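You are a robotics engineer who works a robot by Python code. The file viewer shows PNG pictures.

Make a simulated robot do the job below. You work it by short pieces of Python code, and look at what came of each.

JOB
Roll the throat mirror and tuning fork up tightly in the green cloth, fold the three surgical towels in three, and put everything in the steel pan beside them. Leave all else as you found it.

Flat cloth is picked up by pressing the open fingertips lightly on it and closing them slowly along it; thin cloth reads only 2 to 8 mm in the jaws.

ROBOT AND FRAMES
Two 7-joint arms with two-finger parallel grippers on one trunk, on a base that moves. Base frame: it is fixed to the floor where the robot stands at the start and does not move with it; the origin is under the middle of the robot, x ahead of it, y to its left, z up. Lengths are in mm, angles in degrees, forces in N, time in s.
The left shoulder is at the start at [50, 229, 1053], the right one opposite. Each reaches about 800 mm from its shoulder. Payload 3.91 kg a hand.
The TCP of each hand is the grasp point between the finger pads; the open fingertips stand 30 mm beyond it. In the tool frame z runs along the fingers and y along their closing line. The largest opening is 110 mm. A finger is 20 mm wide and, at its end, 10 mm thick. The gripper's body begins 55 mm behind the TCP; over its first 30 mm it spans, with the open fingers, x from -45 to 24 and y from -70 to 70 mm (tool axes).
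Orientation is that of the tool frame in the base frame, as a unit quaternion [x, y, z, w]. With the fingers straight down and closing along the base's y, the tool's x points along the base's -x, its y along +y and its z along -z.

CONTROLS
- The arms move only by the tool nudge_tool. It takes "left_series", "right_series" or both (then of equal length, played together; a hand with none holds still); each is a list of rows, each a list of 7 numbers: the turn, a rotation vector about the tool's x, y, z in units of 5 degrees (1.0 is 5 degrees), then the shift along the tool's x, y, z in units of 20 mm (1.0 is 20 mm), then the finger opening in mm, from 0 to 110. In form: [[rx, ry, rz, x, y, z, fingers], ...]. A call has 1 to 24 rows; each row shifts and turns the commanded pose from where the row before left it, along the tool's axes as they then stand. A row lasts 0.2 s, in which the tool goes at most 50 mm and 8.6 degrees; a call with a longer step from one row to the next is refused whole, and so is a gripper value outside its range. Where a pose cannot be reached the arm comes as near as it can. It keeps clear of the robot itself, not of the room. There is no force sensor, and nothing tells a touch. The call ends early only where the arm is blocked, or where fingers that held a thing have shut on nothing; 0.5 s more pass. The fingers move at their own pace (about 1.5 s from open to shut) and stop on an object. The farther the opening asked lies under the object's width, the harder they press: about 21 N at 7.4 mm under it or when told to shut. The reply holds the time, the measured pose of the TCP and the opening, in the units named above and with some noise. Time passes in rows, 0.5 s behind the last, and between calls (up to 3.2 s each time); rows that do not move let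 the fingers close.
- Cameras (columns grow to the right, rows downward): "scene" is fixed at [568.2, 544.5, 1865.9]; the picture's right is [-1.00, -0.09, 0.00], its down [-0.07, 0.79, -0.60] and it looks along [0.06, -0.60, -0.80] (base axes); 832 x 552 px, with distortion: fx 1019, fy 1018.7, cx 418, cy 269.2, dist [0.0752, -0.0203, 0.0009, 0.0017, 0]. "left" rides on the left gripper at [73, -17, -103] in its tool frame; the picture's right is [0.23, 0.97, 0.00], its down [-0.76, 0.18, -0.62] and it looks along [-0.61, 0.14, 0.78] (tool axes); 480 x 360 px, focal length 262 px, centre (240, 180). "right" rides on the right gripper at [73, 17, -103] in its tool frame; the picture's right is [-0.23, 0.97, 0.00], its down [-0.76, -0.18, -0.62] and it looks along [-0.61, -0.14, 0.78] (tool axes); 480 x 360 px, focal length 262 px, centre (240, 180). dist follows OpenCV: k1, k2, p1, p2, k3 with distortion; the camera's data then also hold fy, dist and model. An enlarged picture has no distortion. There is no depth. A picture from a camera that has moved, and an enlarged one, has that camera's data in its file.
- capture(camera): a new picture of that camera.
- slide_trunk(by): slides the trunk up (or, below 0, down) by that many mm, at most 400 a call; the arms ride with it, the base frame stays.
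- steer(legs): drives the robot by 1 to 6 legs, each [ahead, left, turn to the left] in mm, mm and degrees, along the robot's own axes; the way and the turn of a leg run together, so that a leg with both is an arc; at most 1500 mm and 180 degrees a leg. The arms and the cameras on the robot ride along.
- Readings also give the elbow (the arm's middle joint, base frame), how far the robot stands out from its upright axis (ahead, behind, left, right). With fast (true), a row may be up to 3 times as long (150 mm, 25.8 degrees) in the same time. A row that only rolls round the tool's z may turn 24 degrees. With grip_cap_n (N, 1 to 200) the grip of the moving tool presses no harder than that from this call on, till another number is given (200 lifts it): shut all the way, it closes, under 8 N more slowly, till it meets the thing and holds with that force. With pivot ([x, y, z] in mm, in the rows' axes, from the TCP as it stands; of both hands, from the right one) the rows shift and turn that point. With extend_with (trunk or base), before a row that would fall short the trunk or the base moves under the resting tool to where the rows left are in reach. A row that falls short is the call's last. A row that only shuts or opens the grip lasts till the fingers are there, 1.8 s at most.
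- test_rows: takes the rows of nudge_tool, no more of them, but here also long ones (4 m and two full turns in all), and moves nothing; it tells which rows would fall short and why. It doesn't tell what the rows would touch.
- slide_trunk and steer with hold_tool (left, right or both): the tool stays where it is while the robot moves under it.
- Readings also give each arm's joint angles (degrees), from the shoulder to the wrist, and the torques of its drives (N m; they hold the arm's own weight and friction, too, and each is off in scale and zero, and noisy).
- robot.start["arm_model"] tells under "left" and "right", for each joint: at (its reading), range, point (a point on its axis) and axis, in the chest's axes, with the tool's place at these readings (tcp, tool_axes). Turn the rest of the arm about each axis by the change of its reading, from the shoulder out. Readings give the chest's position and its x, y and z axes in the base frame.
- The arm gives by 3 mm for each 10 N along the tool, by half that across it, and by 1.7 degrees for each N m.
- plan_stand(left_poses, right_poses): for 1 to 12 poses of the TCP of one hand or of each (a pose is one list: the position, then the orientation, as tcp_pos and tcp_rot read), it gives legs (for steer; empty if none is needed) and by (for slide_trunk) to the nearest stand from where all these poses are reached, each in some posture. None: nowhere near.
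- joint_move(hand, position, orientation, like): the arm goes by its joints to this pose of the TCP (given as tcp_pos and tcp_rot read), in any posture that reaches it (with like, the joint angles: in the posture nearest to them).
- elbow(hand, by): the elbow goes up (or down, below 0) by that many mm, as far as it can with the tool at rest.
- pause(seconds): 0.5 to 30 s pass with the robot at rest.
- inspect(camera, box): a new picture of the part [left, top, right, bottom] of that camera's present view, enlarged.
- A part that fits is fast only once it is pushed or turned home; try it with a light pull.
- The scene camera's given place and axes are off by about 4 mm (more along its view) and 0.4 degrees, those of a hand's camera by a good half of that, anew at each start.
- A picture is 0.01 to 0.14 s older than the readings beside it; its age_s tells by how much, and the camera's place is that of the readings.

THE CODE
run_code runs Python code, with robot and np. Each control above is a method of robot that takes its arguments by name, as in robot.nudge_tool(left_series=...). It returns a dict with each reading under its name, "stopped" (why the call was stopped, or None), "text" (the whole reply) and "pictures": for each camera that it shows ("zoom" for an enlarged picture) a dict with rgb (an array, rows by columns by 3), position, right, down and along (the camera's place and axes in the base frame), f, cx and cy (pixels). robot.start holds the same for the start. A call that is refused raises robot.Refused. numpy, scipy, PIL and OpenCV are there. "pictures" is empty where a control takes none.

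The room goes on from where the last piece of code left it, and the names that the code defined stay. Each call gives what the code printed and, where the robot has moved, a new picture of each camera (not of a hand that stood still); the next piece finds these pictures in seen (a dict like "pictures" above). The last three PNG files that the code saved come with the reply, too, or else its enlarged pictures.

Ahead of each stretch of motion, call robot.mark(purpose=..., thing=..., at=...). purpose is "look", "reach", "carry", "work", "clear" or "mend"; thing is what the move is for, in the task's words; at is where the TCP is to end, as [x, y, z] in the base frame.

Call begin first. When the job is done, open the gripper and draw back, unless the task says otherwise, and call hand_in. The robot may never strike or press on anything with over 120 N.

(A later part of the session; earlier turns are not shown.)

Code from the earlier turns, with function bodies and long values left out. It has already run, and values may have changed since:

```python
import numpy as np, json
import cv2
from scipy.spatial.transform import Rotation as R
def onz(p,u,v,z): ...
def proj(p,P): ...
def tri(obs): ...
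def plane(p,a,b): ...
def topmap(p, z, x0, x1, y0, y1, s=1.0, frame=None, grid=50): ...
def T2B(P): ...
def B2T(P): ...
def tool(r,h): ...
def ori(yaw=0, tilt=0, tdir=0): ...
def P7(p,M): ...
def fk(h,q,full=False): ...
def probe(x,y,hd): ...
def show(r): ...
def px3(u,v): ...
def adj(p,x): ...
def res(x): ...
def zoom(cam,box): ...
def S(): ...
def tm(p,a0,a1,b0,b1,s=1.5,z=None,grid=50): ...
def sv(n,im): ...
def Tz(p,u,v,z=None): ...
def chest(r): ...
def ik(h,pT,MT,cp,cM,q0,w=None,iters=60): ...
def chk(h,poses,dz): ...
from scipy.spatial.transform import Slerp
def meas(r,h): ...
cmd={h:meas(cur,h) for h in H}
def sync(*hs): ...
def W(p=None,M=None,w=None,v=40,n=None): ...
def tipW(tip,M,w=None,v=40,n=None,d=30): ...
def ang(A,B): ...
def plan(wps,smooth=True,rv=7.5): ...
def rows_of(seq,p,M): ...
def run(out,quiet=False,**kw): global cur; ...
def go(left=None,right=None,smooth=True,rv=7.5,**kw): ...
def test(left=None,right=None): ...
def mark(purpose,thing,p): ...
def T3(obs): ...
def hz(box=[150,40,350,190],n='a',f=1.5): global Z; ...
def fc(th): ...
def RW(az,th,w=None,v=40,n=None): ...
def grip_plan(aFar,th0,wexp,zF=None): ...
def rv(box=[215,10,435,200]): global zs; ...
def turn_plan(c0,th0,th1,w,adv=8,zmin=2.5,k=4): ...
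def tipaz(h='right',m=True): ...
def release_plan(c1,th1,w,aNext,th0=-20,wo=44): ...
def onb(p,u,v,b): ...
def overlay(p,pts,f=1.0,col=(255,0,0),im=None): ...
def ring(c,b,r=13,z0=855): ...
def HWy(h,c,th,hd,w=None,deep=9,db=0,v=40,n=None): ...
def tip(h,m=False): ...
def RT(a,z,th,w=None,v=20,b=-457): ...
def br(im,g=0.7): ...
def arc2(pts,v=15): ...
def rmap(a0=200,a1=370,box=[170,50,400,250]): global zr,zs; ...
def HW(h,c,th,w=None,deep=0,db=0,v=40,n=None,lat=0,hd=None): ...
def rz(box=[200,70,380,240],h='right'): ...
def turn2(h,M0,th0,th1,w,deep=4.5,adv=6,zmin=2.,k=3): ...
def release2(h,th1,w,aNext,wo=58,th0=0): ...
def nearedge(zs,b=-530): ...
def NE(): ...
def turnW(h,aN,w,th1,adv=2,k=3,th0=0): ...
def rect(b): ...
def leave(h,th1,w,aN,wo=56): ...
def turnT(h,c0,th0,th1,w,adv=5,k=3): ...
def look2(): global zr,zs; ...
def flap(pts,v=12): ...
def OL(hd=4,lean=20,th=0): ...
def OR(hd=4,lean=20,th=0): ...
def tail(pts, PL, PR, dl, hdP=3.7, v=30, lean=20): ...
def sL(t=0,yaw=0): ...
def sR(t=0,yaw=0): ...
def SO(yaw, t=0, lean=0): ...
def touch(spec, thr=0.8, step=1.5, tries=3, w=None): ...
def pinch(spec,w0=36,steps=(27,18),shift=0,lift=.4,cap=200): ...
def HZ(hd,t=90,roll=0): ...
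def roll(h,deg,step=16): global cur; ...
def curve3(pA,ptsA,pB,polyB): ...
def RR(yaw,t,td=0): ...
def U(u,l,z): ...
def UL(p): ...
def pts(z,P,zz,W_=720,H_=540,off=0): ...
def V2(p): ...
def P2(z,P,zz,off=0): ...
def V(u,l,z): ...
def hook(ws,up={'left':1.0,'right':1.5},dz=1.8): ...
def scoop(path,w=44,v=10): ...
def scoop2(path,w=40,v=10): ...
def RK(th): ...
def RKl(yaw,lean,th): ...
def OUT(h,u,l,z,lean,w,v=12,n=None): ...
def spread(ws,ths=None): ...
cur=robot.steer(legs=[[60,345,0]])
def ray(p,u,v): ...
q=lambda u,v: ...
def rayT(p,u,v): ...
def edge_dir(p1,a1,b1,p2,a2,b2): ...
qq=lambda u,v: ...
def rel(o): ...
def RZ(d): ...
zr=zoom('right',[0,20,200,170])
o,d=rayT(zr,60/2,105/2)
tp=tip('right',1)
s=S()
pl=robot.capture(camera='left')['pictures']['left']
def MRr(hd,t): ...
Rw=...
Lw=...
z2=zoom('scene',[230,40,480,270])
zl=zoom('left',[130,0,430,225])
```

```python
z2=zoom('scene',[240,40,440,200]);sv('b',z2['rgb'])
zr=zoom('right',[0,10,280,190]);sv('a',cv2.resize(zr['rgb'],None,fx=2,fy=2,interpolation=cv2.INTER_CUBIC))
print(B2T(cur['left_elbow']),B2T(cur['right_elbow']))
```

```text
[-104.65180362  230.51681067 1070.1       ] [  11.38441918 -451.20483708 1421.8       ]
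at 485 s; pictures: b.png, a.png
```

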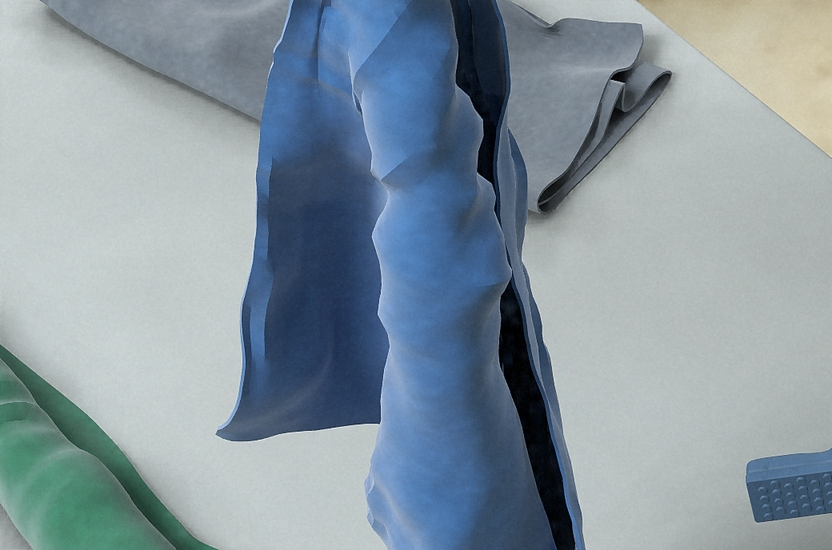

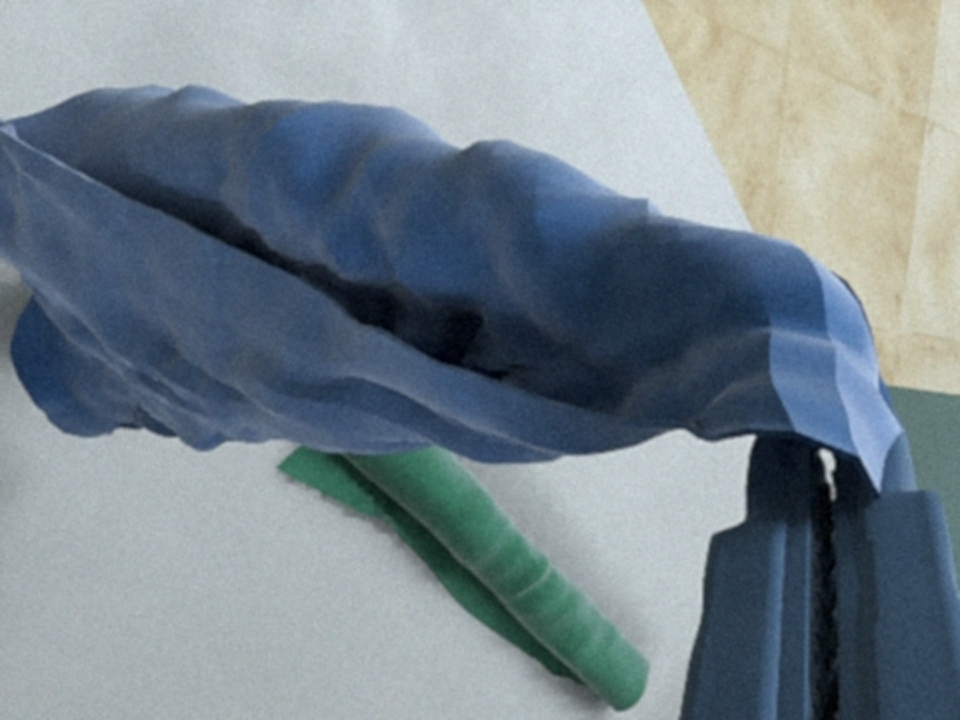

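```python
o,d=rayT(z2,217,434);tp=tip('right',1)
for z in (1000,1015,1030,1045):
    X=o+d*(z-o[2])/d[2];print(X.round(),round(np.linalg.norm(X-tp)),Tz(z2,380,422,z).round(),Tz(z2,380,422,z+25).round())
Rw=[tipW([295,-240,1290],MRr(-4,50),v=14),tipW([235,-254,1290],MRr(32,50),v=14),tipW([228,-255,1272],MRr(36,50),v=8)]
Lw=[tipW([290,-108,1045],HZ(-55,80),36,v=25),tipW([305,-108,1050],HZ(-95,80),36,v=25),tipW([305,-110,1050],HZ(-105,80),36,v=25)]
test(Lw,Rw)
```

```text
[ 354. -302. 1000.] 279 [ 309. -271. 1000.] [ 322. -251. 1025.]
[ 361. -289. 1015.] 263 [ 316. -259. 1015.] [ 329. -239. 1040.]
[ 368. -277. 1030.] 247 [ 324. -247. 1030.] [ 337. -226. 1055.]
[ 375. -264. 1045.] 232 [ 332. -235. 1045.] [ 345. -214. 1070.]
every row is in reach
at 485 s; pictures: scene
```

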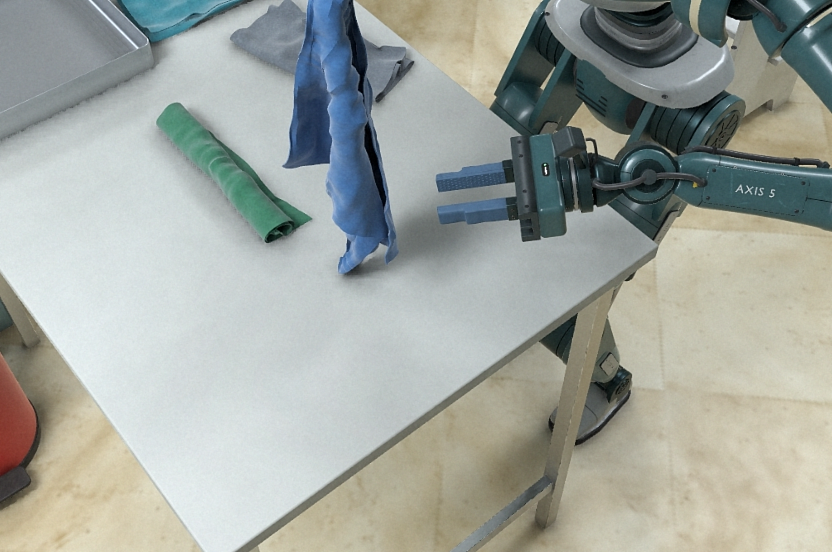

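```python
Rw=[tipW([300,-240,1290],MRr(0,50),v=14),tipW([222,-263,1290],MRr(64,50),v=14),tipW([215,-265,1272],MRr(69,50),v=8)]
Lw=[tipW([288,-105,1045],HZ(-52,80),36,v=25),tipW([303,-112,1045],HZ(-104,80),36,v=25),tipW([302,-122,1042],HZ(-110,80),36,v=25)]
test(Lw,Rw)
mark('reach','blue surgical towel',Lw[-1]['p'])
go(left=Lw,right=Rw,rv=6)
z2=zoom('scene',[270,20,500,230]);sv('b',z2['rgb'])
zl=zoom('left',[110,0,410,225]);sv('a',cv2.resize(zl['rgb'],None,fx=2,fy=2,interpolation=cv2.INTER_CUBIC))
```

```text
every row is in reach
t 490.4 left [ 311.9  -93.7 1047.5] err [-0.2  0.5  0.3] 0.3 w 35.6 q [70, 43, -68, 60, -27, 96, -92] tq [15.21, 1.82, 5.79, 1.67, 1.0, -0.19, 0.14]
t 490.4 right [ 206.7 -286.  1291.6] err [-0.1  0.4  0.3] 0.4 w 2.0 q [129, 37, -89, 105, -56, 54, -86] tq [10.16, -1.47, 4.85, -4.06, -0.26, -0.56, 0.1]
at 491 s; pictures: scene, right, left, b.png, a.png
```

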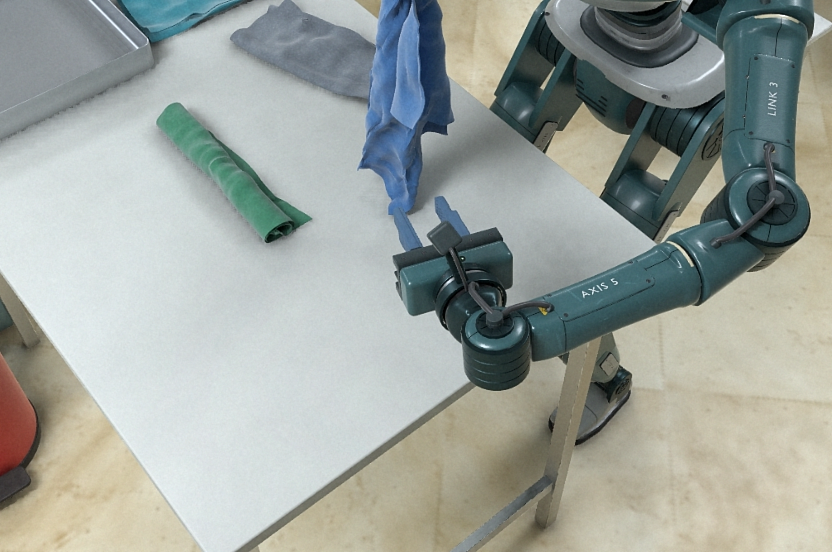

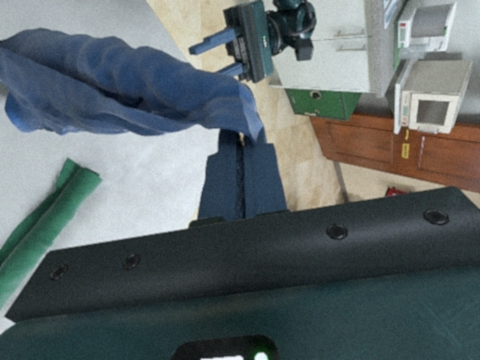

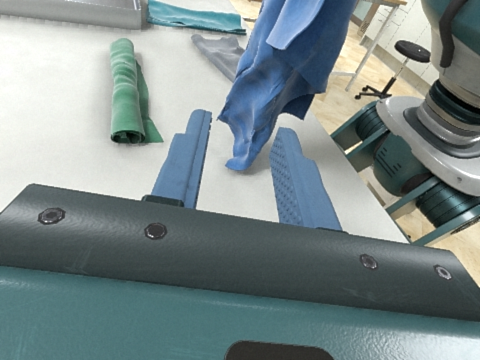

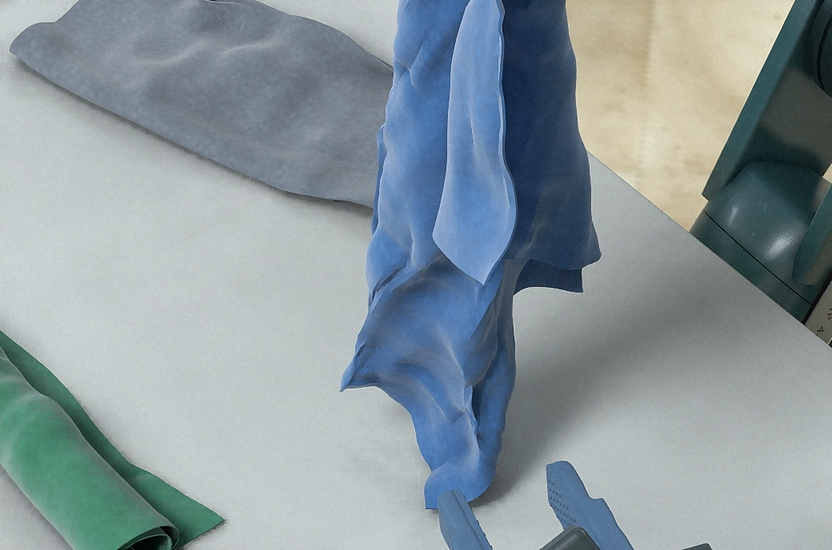

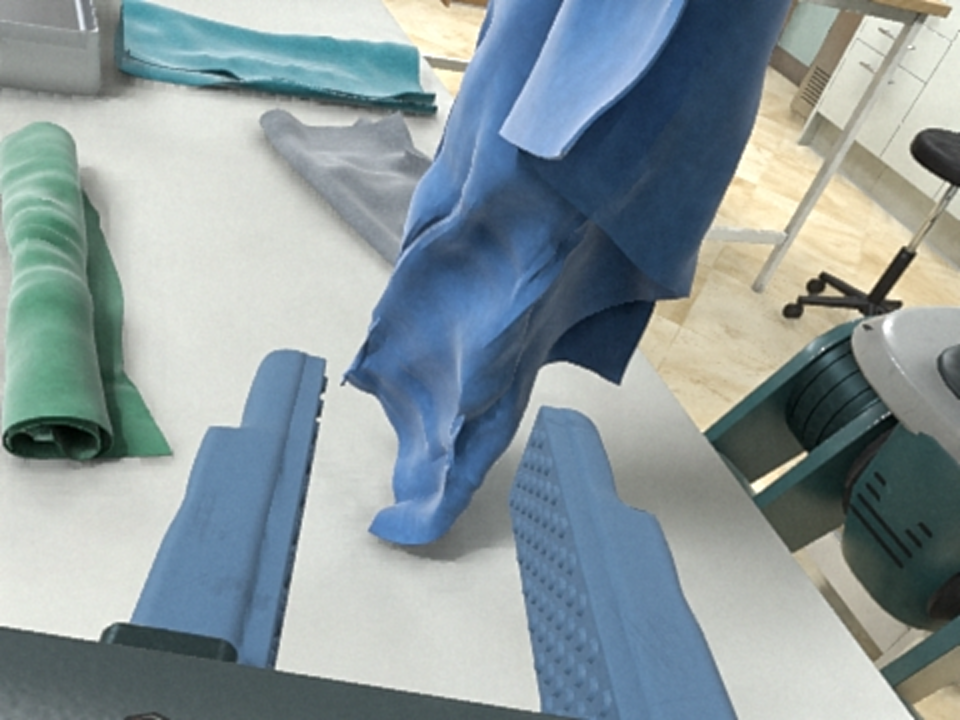

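```python
z2=zoom('scene',[360,30,480,150]);sv('b',z2['rgb'])
zl=zoom('left',[230,0,350,90]);sv('a',cv2.resize(zl['rgb'],None,fx=2,fy=2,interpolation=cv2.INTER_CUBIC))
```

```text
at 491 s; pictures: b.png, a.png
```

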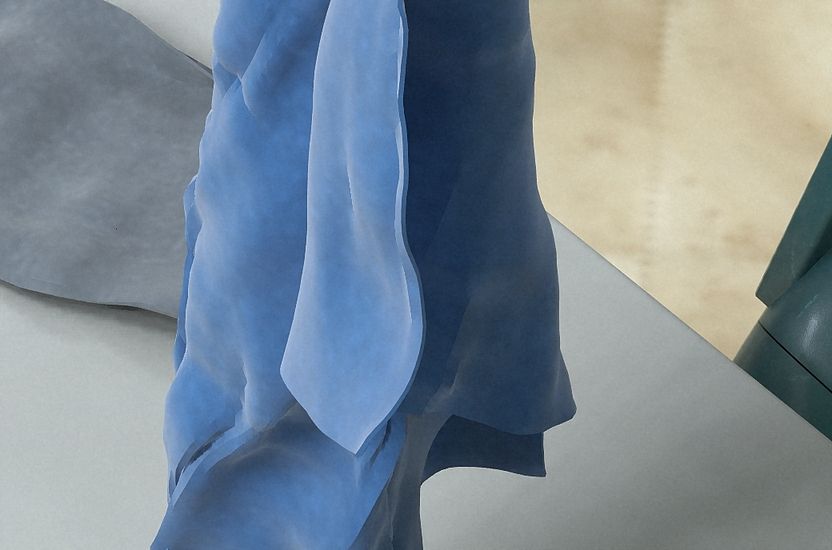

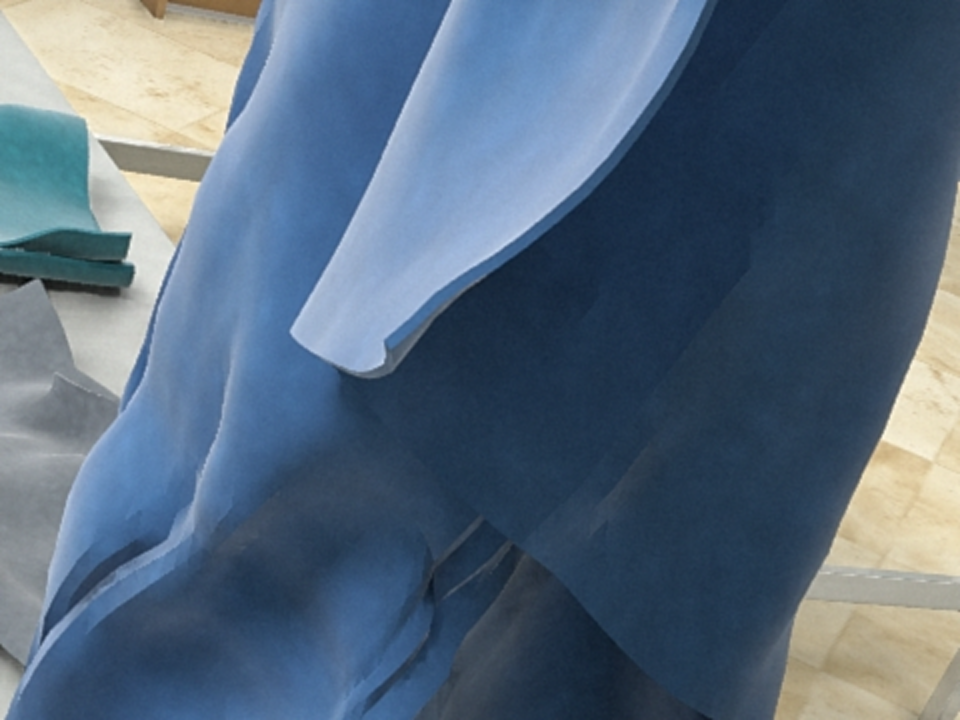

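```python
B_,e=T3([(zl,386/2,345/2),(z2,357,455)]);print('corner',B_,e,np.linalg.norm(B_-tip('right')))
print('back',T3([(zl,291/2,331/2),(z2,280,372)]))
print('mid bottom',[T3([(zl,u/2,v/2),(z2,330,438)]) for u,v in [(380,377),(360,376),(340,367)]])
print('up',[T3([(zl,u/2,v/2),(z2,405,400)]) for u,v in [(440,305),(500,262),(560,215)]],[T3([(zl,u/2,v/2),(z2,424,330)]) for u,v in [(600,178),(660,100)]])
print(tip('left',1))
```

```text
corner [ 247.1 -204.1 1065.2] [1.4 1.4] 217.95747291616314
back (array([ 231.2, -253.9, 1046.4]), array([1.5, 1.5]))
mid bottom [(array([ 240. , -219.8, 1055.7]), array([0.8, 0.8])), (array([ 240.9, -220.3, 1055.5]), array([0.2, 0.2])), (array([ 242.7, -219.6, 1056.6]), array([1.3, 1.3]))]
up [(array([ 232.6, -211. , 1067.1]), array([6.6, 6.6])), (array([ 233.9, -205.7, 1073.2]), array([4., 4.])), (array([ 235.8, -199.9, 1079.6]), array([1.6, 1.6]))] [(array([ 217.8, -218.1, 1077.7]), array([4.2, 4.2])), (array([ 222.5, -209.5, 1087.4]), array([2.2, 2.2]))]
[ 301.70887683 -121.43690704 1042.37713403]
at 491 s; pictures: none, as the robot has not moved
```

```python
MLg=HZ(-109,78);gl=MLg[:,2].copy();gl[2]=0;gl/=np.linalg.norm(gl)
tg=np.array([237,-222,1067.])
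Lw=[tipW(tg-50*gl+[0,0,2],MLg,40,v=22),tipW(tg,MLg,40,v=14),W(w=0,n=1),W(n=1)]
test(Lw[:2],None)
mark('reach','blue surgical towel',Lw[1]['p'])
go(left=Lw,grip_cap_n=200)
z2=zoom('scene',[340,30,500,170]);sv('b',z2['rgb'])
zl=zoom('left',[170,30,350,165]);sv('a',cv2.resize(zl['rgb'],None,fx=2,fy=2,interpolation=cv2.INTER_CUBIC))
```

```text
every row is in reach
t 494.2 left [ 246.9 -194.3 1073.6] err [ 0.4 -0.1  0.4] 0.5 w 2.0 q [69, 48, -69, 90, -28, 72, -81] tq [13.26, 0.82, 6.66, 1.18, 0.92, -0.32, 0.12]
at 494 s; pictures: scene, left, b.png, a.png
```

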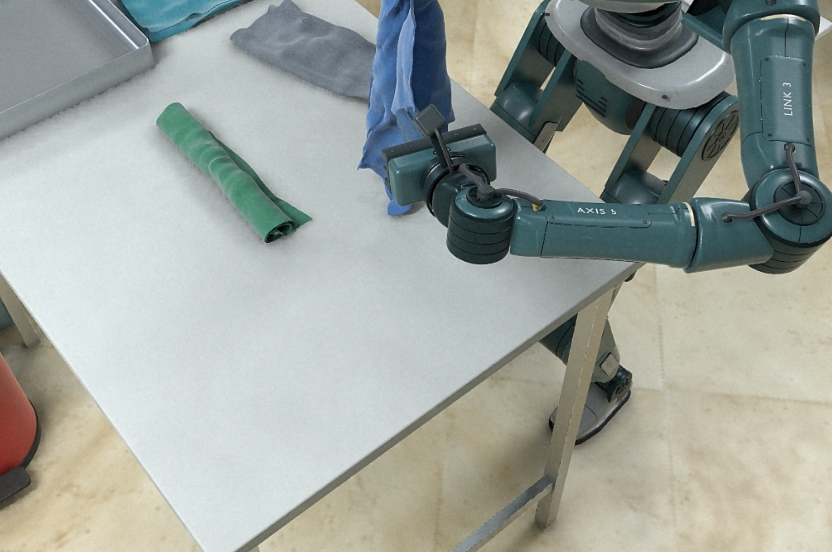

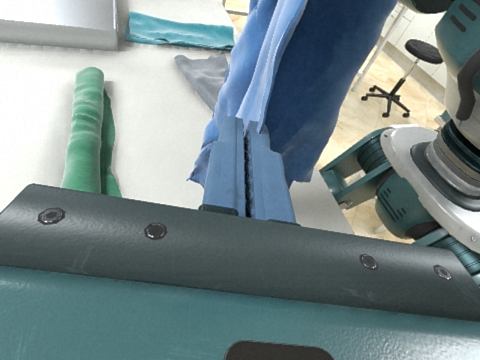

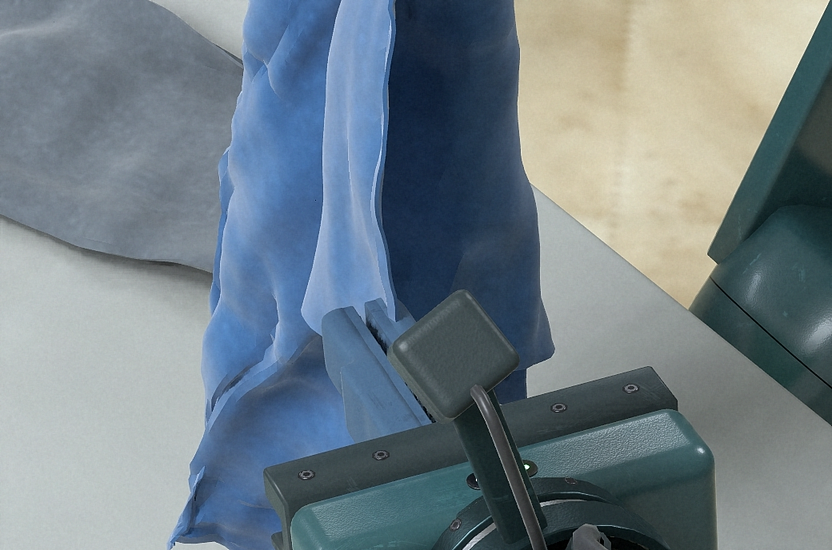

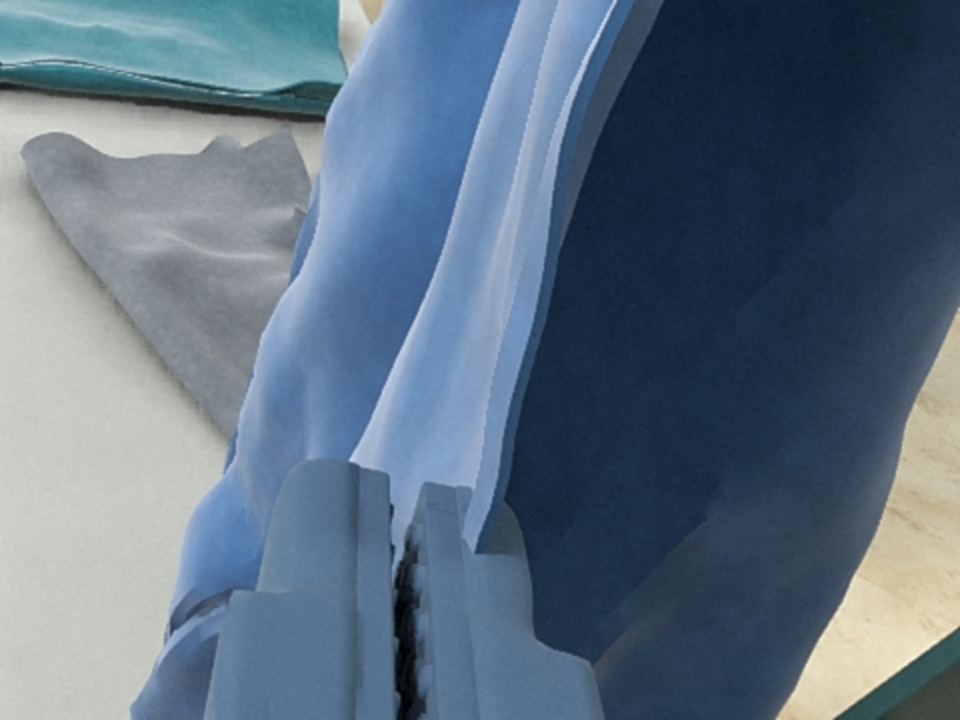

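```python
r0=tip('right');r1=np.array([305,-282,1250.]);M0=cmd['left'][1];M1=OL(0,10,35);sl=Slerp([0,1],R.from_matrix([M0,M1]));sr=Slerp([0,1],R.from_matrix([cmd['right'][1],MRr(84,48)]))
Lw=[];Rw=[]
for f,a_ in [(.25,30),(.5,50),(.75,71),(1,90)]:
    r=r0+(r1-r0)*f;da=22*(1-f)-18*f;rad=np.sqrt((209+4*f)**2-da**2)
    Lw.append(tipW(r+[da,rad*np.sin(np.radians(a_)),-rad*np.cos(np.radians(a_))],sl(f).as_matrix(),v=22));Rw.append(tipW(r,sr(f).as_matrix(),v=22))
test(Lw,Rw)
mark('carry','blue surgical towel',Lw[-1]['p'])
go(left=Lw,right=Rw,rv=7)
z2=zoom('scene',[200,0,600,330]);sv('b',z2['rgb'])
```

```text
every row is in reach
t 498.1 left [ 268.9  -64.3 1273.7] err [-1.1  0.3 -0.5] 0.5 w 2.0 q [116, 55, -71, 105, -86, 94, -40] tq [10.31, -2.8, 5.44, -1.97, -0.53, -0.7, 0.16]
t 498.1 right [ 303.1 -304.6 1270.5] err [ 0.5 -0.4  0.4] 0.3 w 2.0 q [114, 29, -84, 78, -48, 70, -121] tq [12.89, -0.71, 5.14, -2.16, 0.19, -0.38, 0.03]
at 498 s; pictures: scene, right, left, b.png
```

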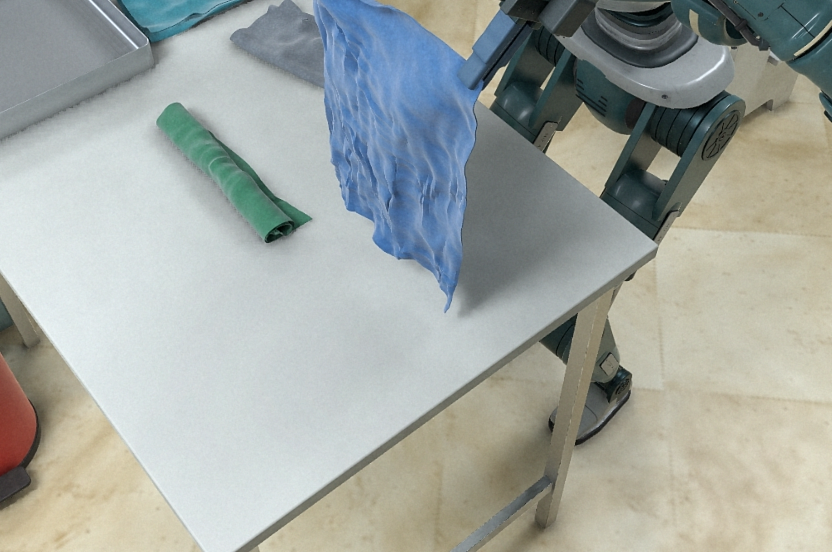

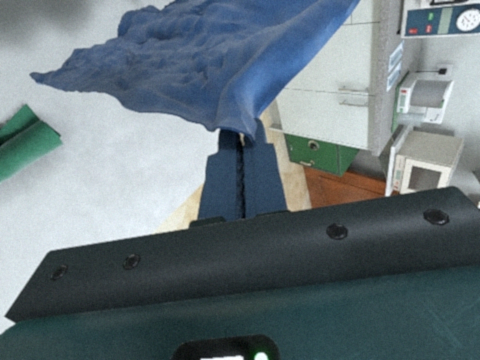

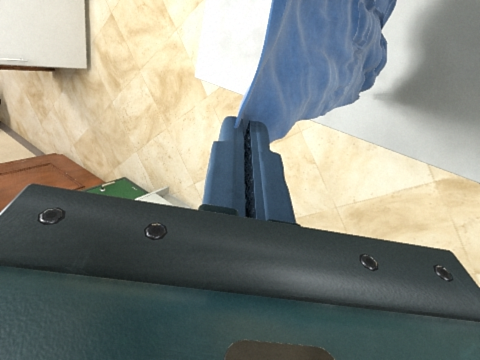

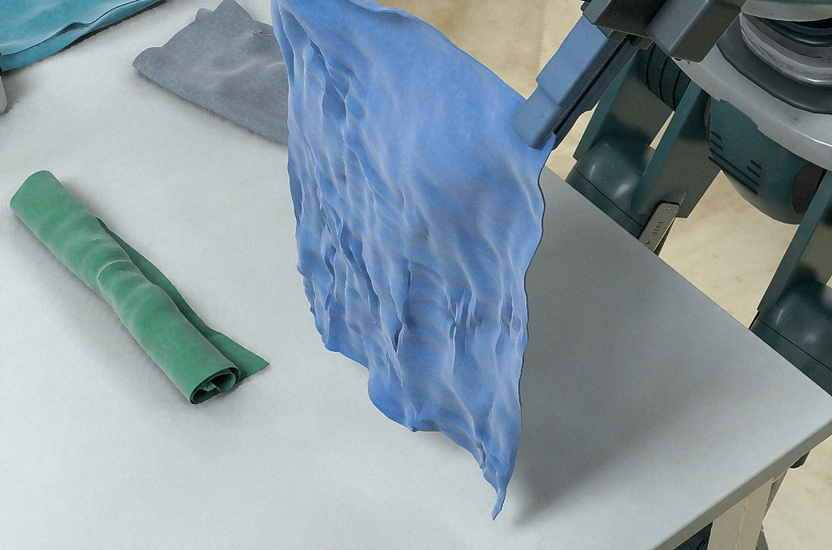

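```python
z2=zoom('scene',[280,120,520,330]);sv('b',z2['rgb'])
zr=zoom('right',[10,0,250,150]);sv('a',cv2.resize(zr['rgb'],None,fx=2,fy=2,interpolation=cv2.INTER_CUBIC))
print(tip('left'),tip('right'))
```

```text
[ 287.          -69.76192613 1250.        ] [ 305. -282. 1250.]
at 501 s; pictures: b.png, a.png
```

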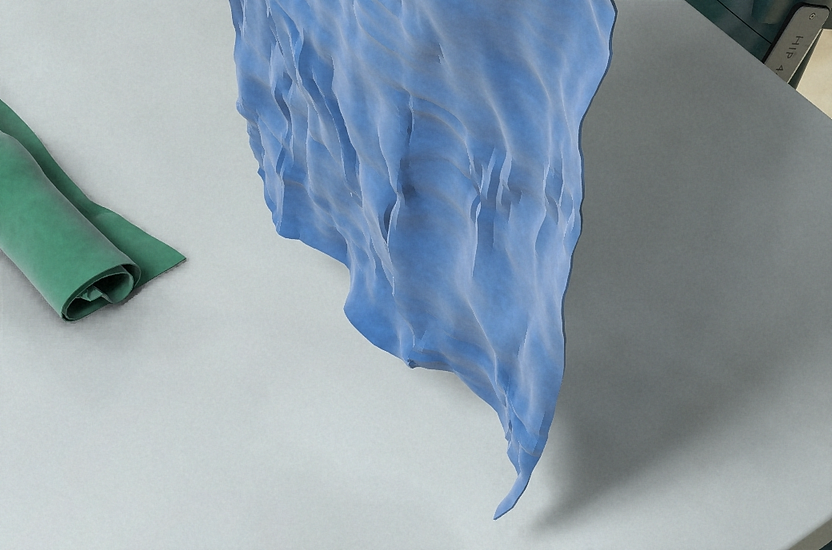

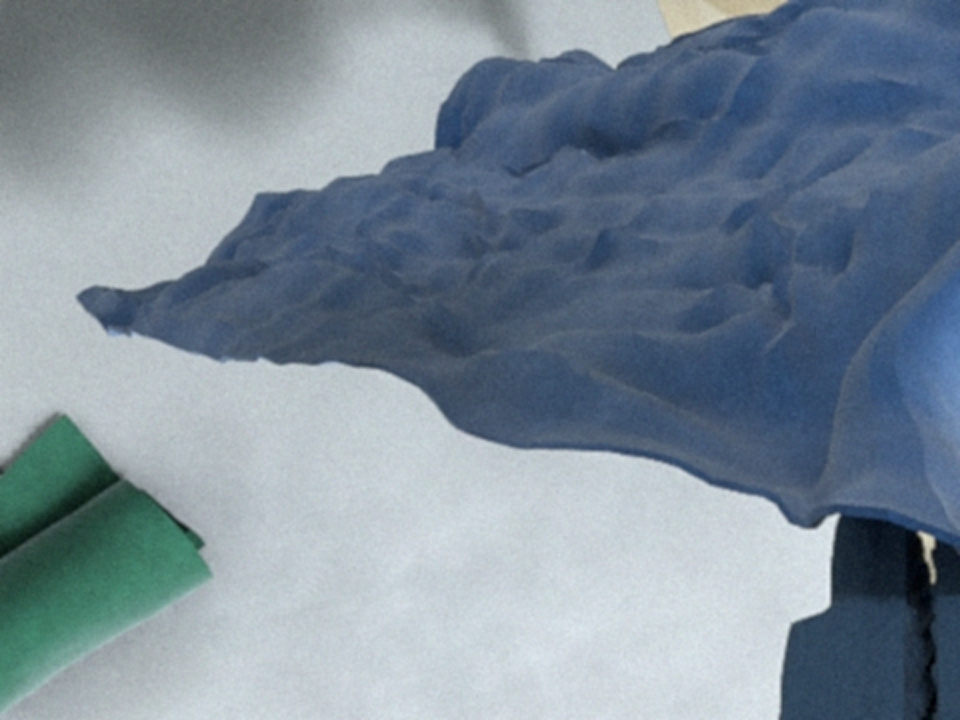

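```python
print(T3([(zr,78/2,297/2),(z2,280,236)]))
for z in (890,905,920): print(z,[Tz(z2,u,v,z)[:2].round().tolist() for u,v in [(280,236),(348,268),(346,315),(412,366),(460,375),(510,430),(494,519)]])
s=S()
for P in ([287,-70,1250],[290,-176,1250],[290,-176,1240]): print(proj(s,T2B(P)).round())
z3=zoom('scene',[290,0,520,130]);sv('b',z3['rgb'])
```

```text
(array([ 273.8, -293.2,  870.6]), array([0.6, 0.6]))
890 [[283.0, -279.0], [270.0, -242.0], [289.0, -220.0], [285.0, -176.0], [271.0, -157.0], [274.0, -118.0], [312.0, -85.0]]
905 [[290.0, -268.0], [278.0, -231.0], [296.0, -210.0], [292.0, -167.0], [279.0, -148.0], [281.0, -110.0], [319.0, -77.0]]
920 [[297.0, -257.0], [285.0, -221.0], [304.0, -200.0], [299.0, -157.0], [286.0, -139.0], [289.0, -101.0], [326.0, -69.0]]
[[466.  82.]]
[[388.  24.]]
[[388.  33.]]
at 501 s; pictures: b.png
```

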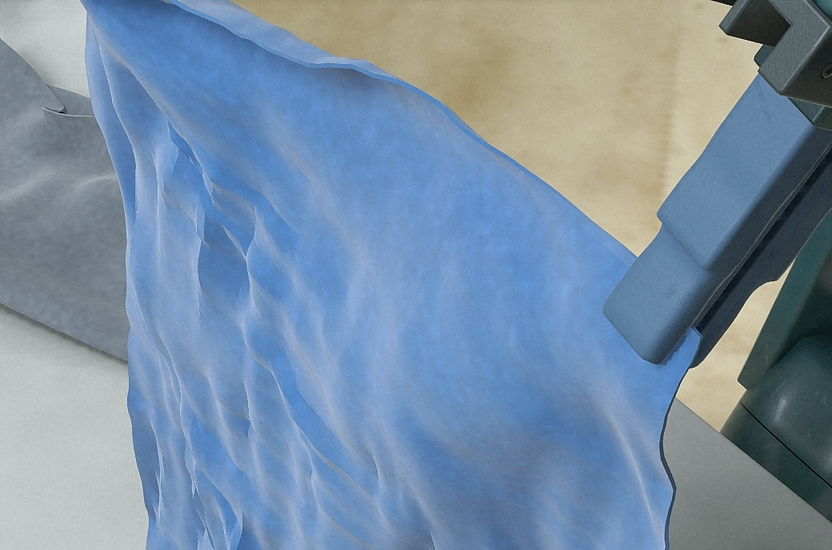

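```python
path=[(26,-8,32,84),(20,-32,28,85),(-15,-68,20,87),(-90,-145,5,92),(-165,-220,-10,98)]
Lw=[tipW([287+da+(0 if i else 0)+(35-th)*.3,-53,1250+dz],OL(0,12+i*2,th),v=(12 if i<2 else 24)) for i,(da,dz,th,hr) in enumerate(path)]
Rw=[tipW([307+da,-282,1250+dz],MRr(hr,48),v=(12 if i<2 else 24)) for i,(da,dz,th,hr) in enumerate(path)]
L2=[tipW([76,-53,972],OL(0,20,-20)),tipW([115,-53,935],OL(0,18,-25)),tipW([160,-53,875],OL(0,14,-30))]
R2=[tipW([82,-282,972],MRr(102,48)),tipW([122,-282,935],MRr(97,48)),tipW([165,-282,880],MRr(92,48))]
test(Lw+L2,Rw+R2)
```

```text
every row is in reach
at 501 s; pictures: scene
```

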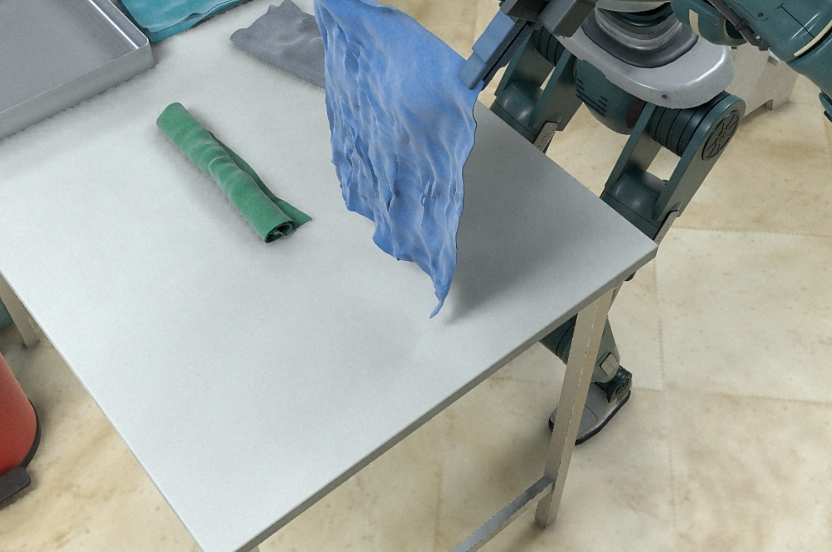

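```python
mark('carry','blue surgical towel',Lw[3]['p'])
go(left=Lw[:4],right=Rw[:4],rv=6)
z2=zoom('scene',[270,40,620,340]);sv('b',z2['rgb'])
```

```text
t 503.8 left [ 203.1  -46.  1132.2] err [-0.4 -2.2 -1.2] 0.8 w 2.0 q [102, 67, -75, 112, -67, 94, -40] tq [9.42, -0.03, 5.31, -2.8, -0.77, 0.93, 0.1]
t 503.8 right [ 218.2 -301.8 1125.8] err [0.4 2.5 0.7] 0.4 w 2.2 q [103, 41, -90, 108, -54, 52, -122] tq [11.55, 1.92, 4.75, -2.05, -0.37, 0.62, 0.04]
at 504 s; pictures: scene, right, left, b.png
```

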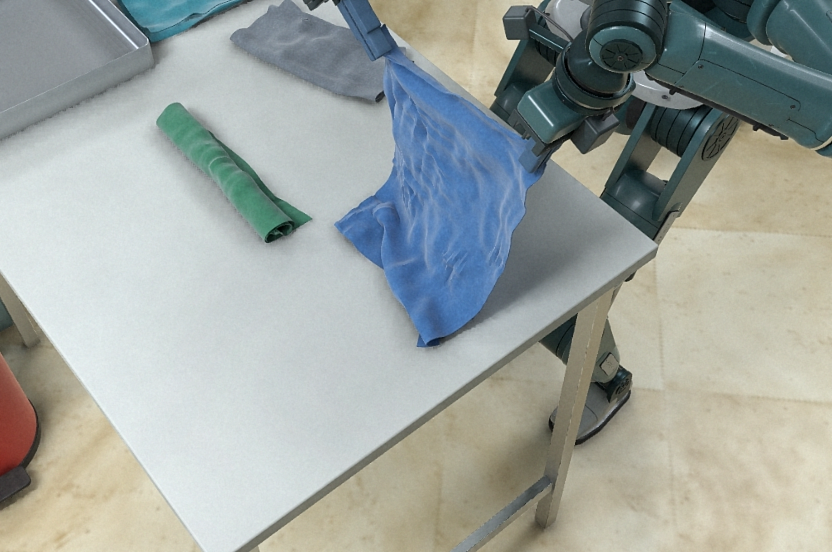

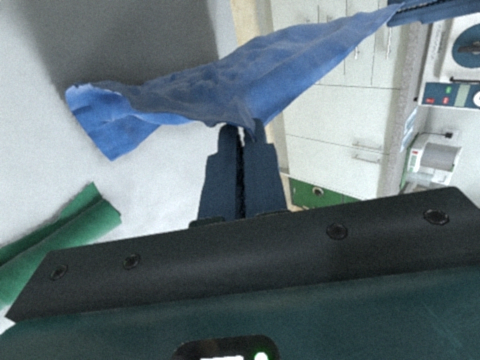

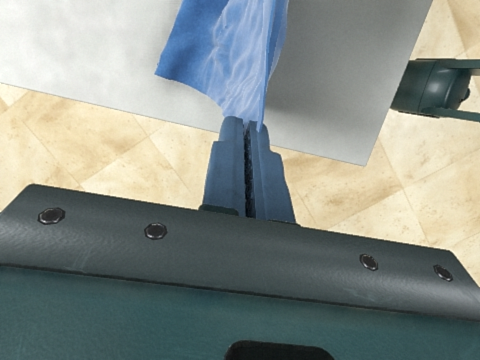

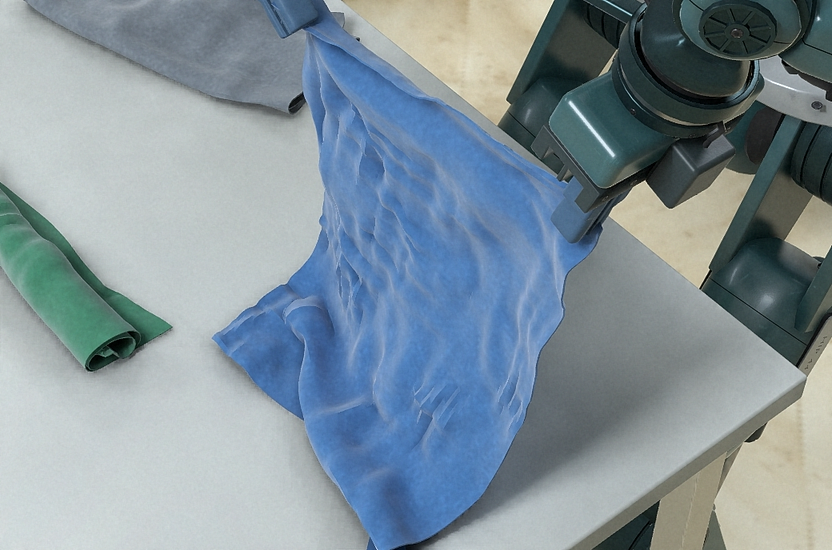

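```python
z2=zoom('scene',[310,170,530,360]);sv('b',z2['rgb'])
zl=zoom('left',[130,0,310,135]);zr=zoom('right',[40,50,220,185])
sv('a',np.hstack([cv2.resize(z['rgb'],None,fx=1.5,fy=1.5,interpolation=cv2.INTER_CUBIC) for z in (zl,zr)]))
s=S();sv('c',tm(s,150,380,-340,-20,2.5,z=858))
```

```text
at 505 s; pictures: b.png, a.png, c.png
```

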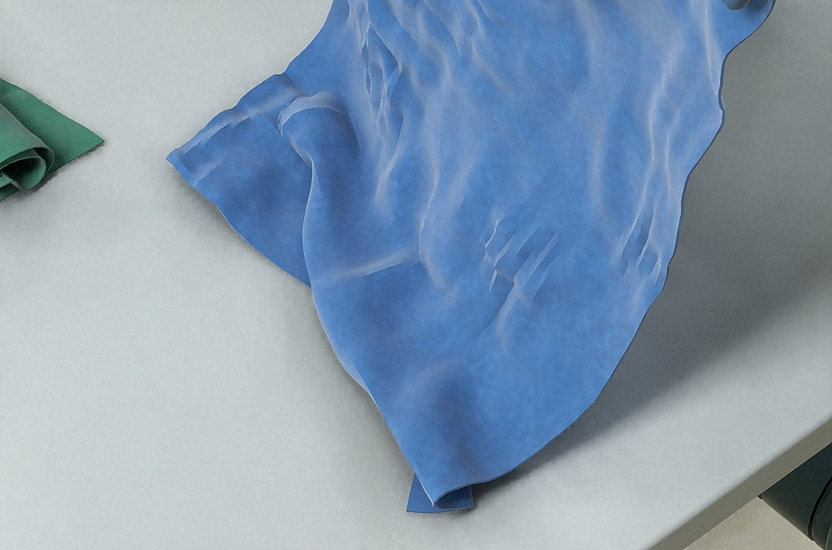

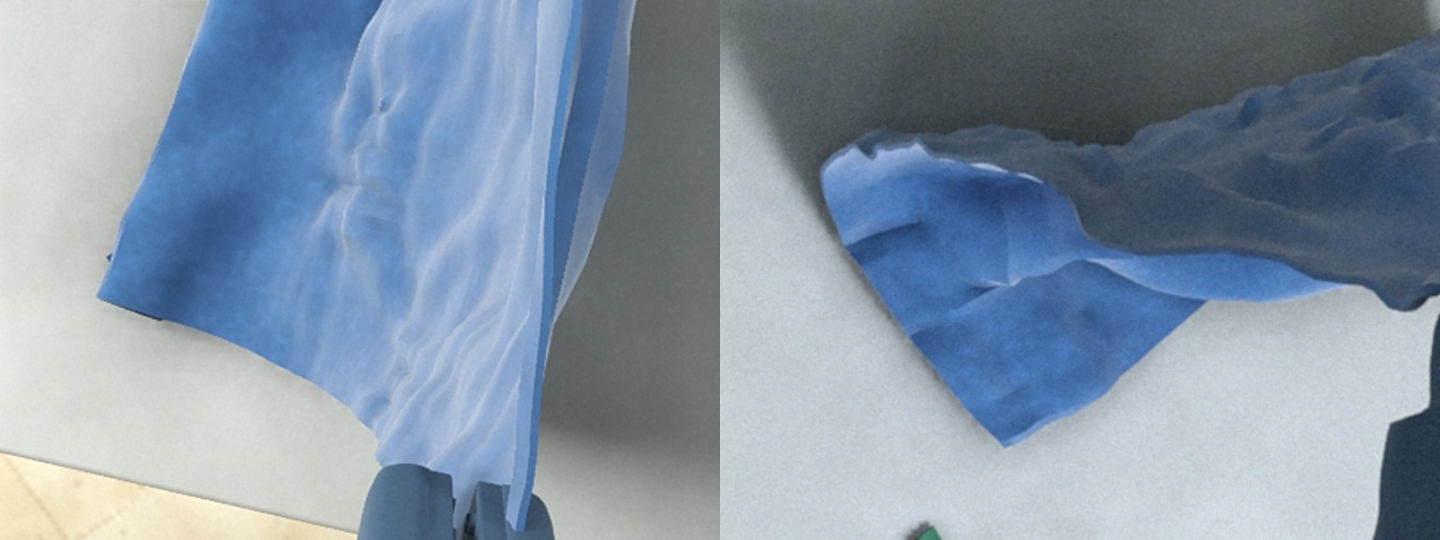

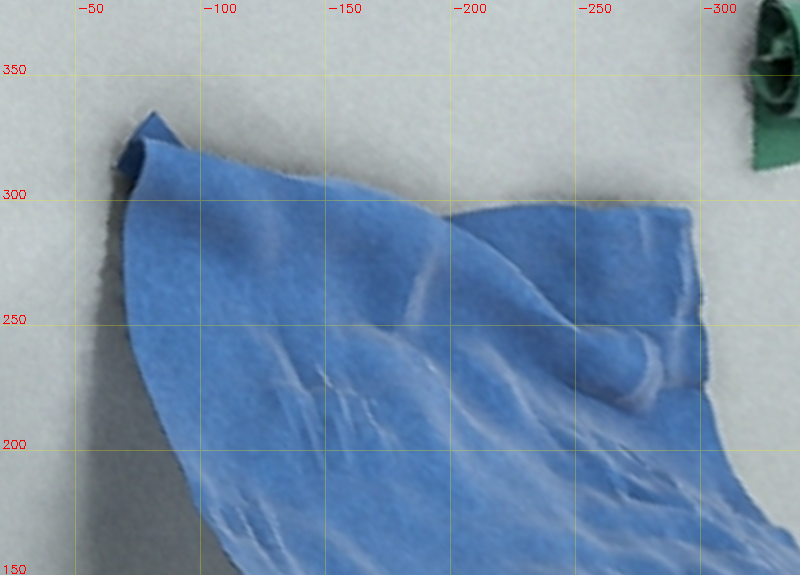

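```python
Lw=[tipW([218,-58,1140],OL(0,17,10),v=18),tipW([268,-58,1222],OL(0,15,20),v=18)]
Rw=[tipW([230,-278,1140],MRr(90,48),v=18),tipW([282,-278,1222],MRr(87,48),v=18)]
mark('mend','blue surgical towel',Lw[-1]['p'])
go(left=Lw,right=Rw,rv=6)
z2=zoom('scene',[290,140,530,360]);sv('b',z2['rgb'])
```

```text
t 506.9 left [ 257.5  -50.7 1248.5] err [-0.6 -0.5 -0.7] 0.5 w 2.0 q [113, 55, -72, 98, -74, 100, -43] tq [11.4, -1.91, 5.66, -1.83, -0.52, -0.28, 0.11]
t 506.9 right [ 281.  -299.8 1242.9] err [0.2 0.5 0.8] 0.2 w 2.0 q [112, 32, -84, 85, -48, 67, -121] tq [13.27, 0.82, 5.22, -2.11, -0.15, -0.32, 0.12]
at 507 s; pictures: scene, right, left, b.png
```

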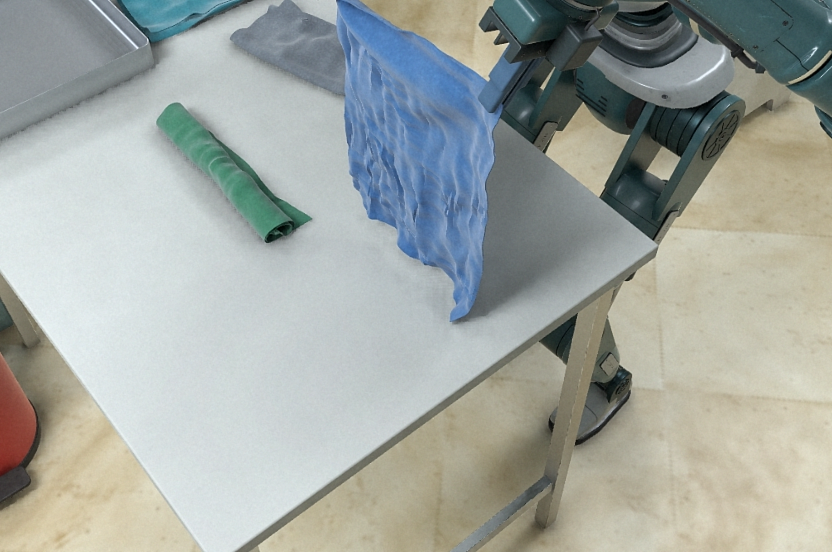

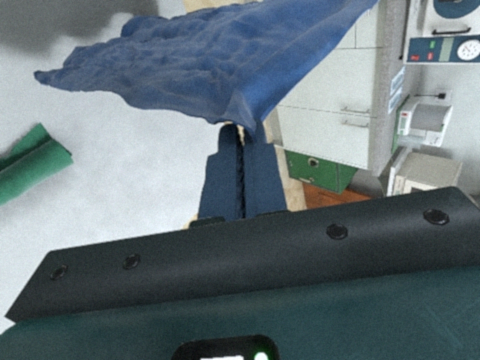

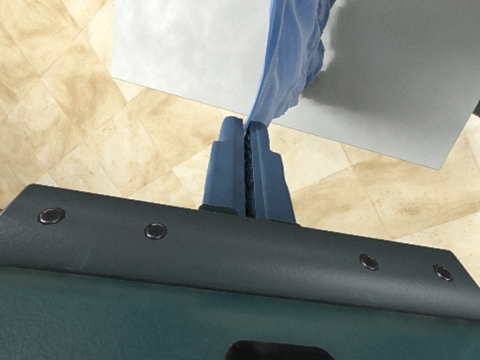

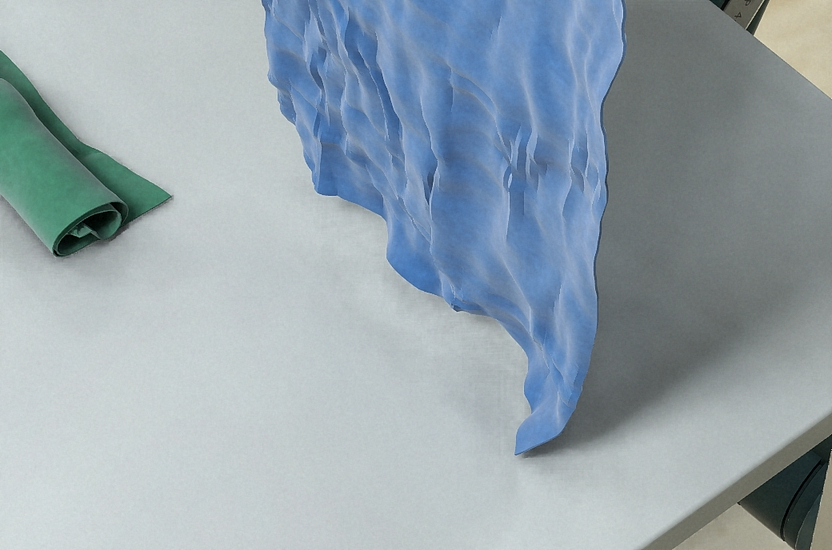

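```python
print([Tz(z2,u,v,858)[:2].round().tolist() for u,v in [(318,192),(385,220),(390,265),(455,308),(500,320),(516,455)]])
Lw=[tipW([278,-58,1238],OL(0,15,20),n=2),tipW([328,-58,1240],OL(0,15,20),n=5),tipW([330,-58,1236],OL(0,15,20),n=2),tipW([324,-58,1220],OL(0,15,20),n=3)]
Rw=[tipW([292,-278,1238],MRr(87,48),n=2),tipW([346,-278,1240],MRr(87,48),n=5),tipW([348,-278,1236],MRr(87,48),n=2),tipW([342,-278,1220],MRr(87,48),n=3)]
mark('carry','blue surgical towel',Lw[-1]['p'])
go(left=Lw,right=Rw,rv=6)
z2=zoom('scene',[250,140,530,380]);sv('b',z2['rgb'])
```

```text
[[252.0, -274.0], [237.0, -237.0], [254.0, -212.0], [246.0, -169.0], [234.0, -149.0], [282.0, -82.0]]
t 509.9 left [ 313.6  -51.  1247.3] err [-0.5 -0.7  0.1] 0.4 w 2.0 q [112, 48, -74, 85, -78, 98, -50] tq [13.11, -2.35, 5.44, -1.95, -0.41, -0.14, 0.1]
t 509.9 right [ 340.7 -299.5 1241.2] err [-0.1  0.7  1.1] 0.4 w 2.0 q [110, 24, -84, 67, -47, 72, -131] tq [14.04, 0.71, 4.54, -2.24, -0.1, -0.13, 0.04]
at 510 s; pictures: scene, right, left, b.png
```

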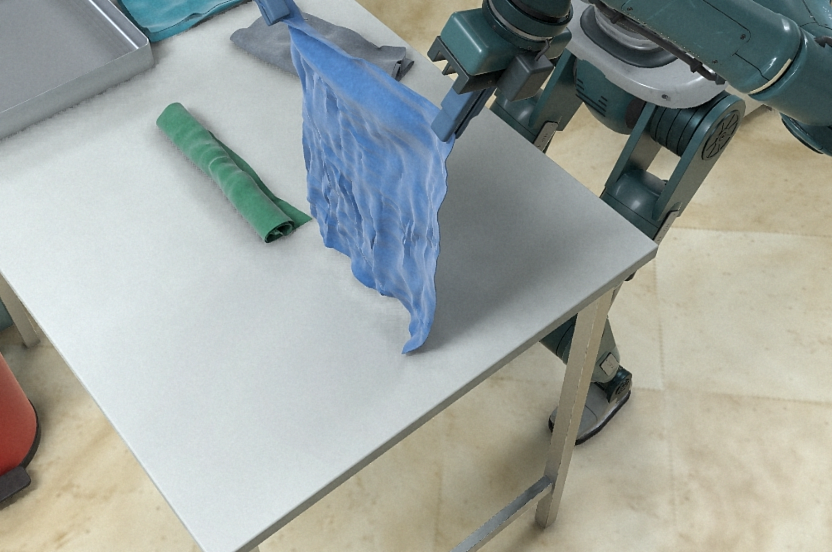

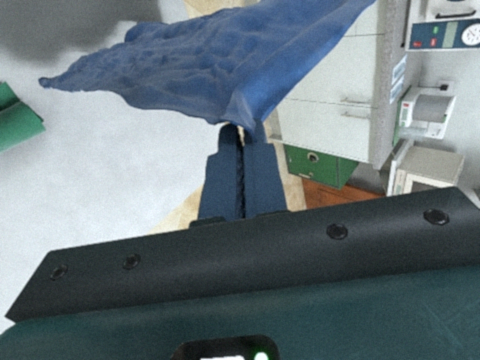

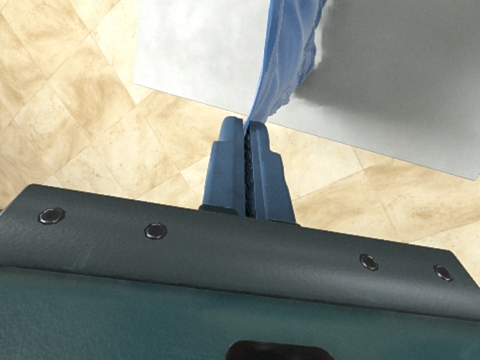

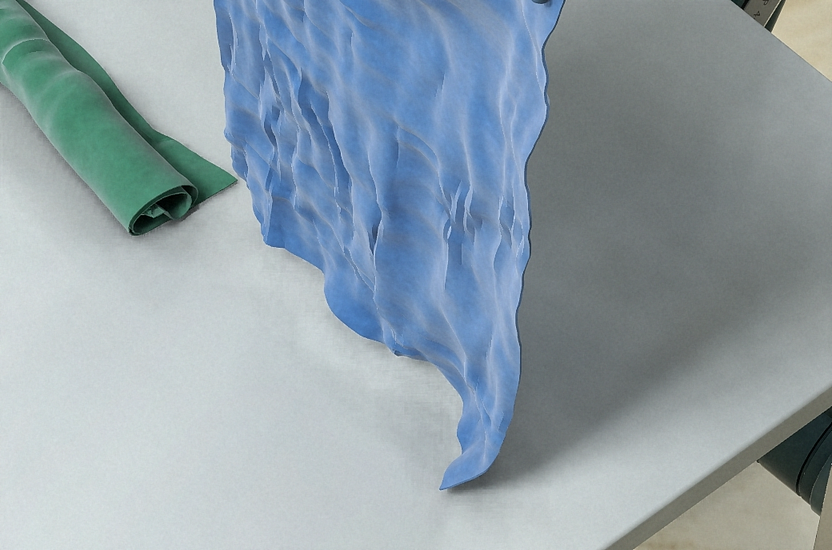

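```python
path=[(-42,-14,16,88),(-88,-44,10,90),(-128,-82,3,92)]
Lw=[tipW([324+da+(20-th)*.3,-58,1220+dz],OL(0,15+i,th),v=24) for i,(da,dz,th,hr) in enumerate(path)]
Rw=[tipW([342+da,-278,1220+dz],MRr(hr,48),v=24) for i,(da,dz,th,hr) in enumerate(path)]
mark('carry','blue surgical towel',Lw[-1]['p'])
go(left=Lw,right=Rw,rv=6)
z2=zoom('scene',[280,100,600,380]);sv('b',z2['rgb'])
```

```text
t 511.9 left [ 199.4  -50.1 1166.1] err [-0.2 -0.8 -0.5] 0.3 w 2.0 q [105, 63, -73, 108, -64, 100, -36] tq [9.64, -1.11, 5.43, -2.15, -0.18, 0.13, 0.09]
t 511.9 right [ 215.2 -300.7 1158.8] err [ 0.4 -0.5  0.7] 0.3 w 2.0 q [106, 40, -87, 106, -52, 56, -120] tq [11.43, 0.47, 5.06, -2.13, -0.04, -0.04, 0.06]
at 512 s; pictures: scene, right, left, b.png
```

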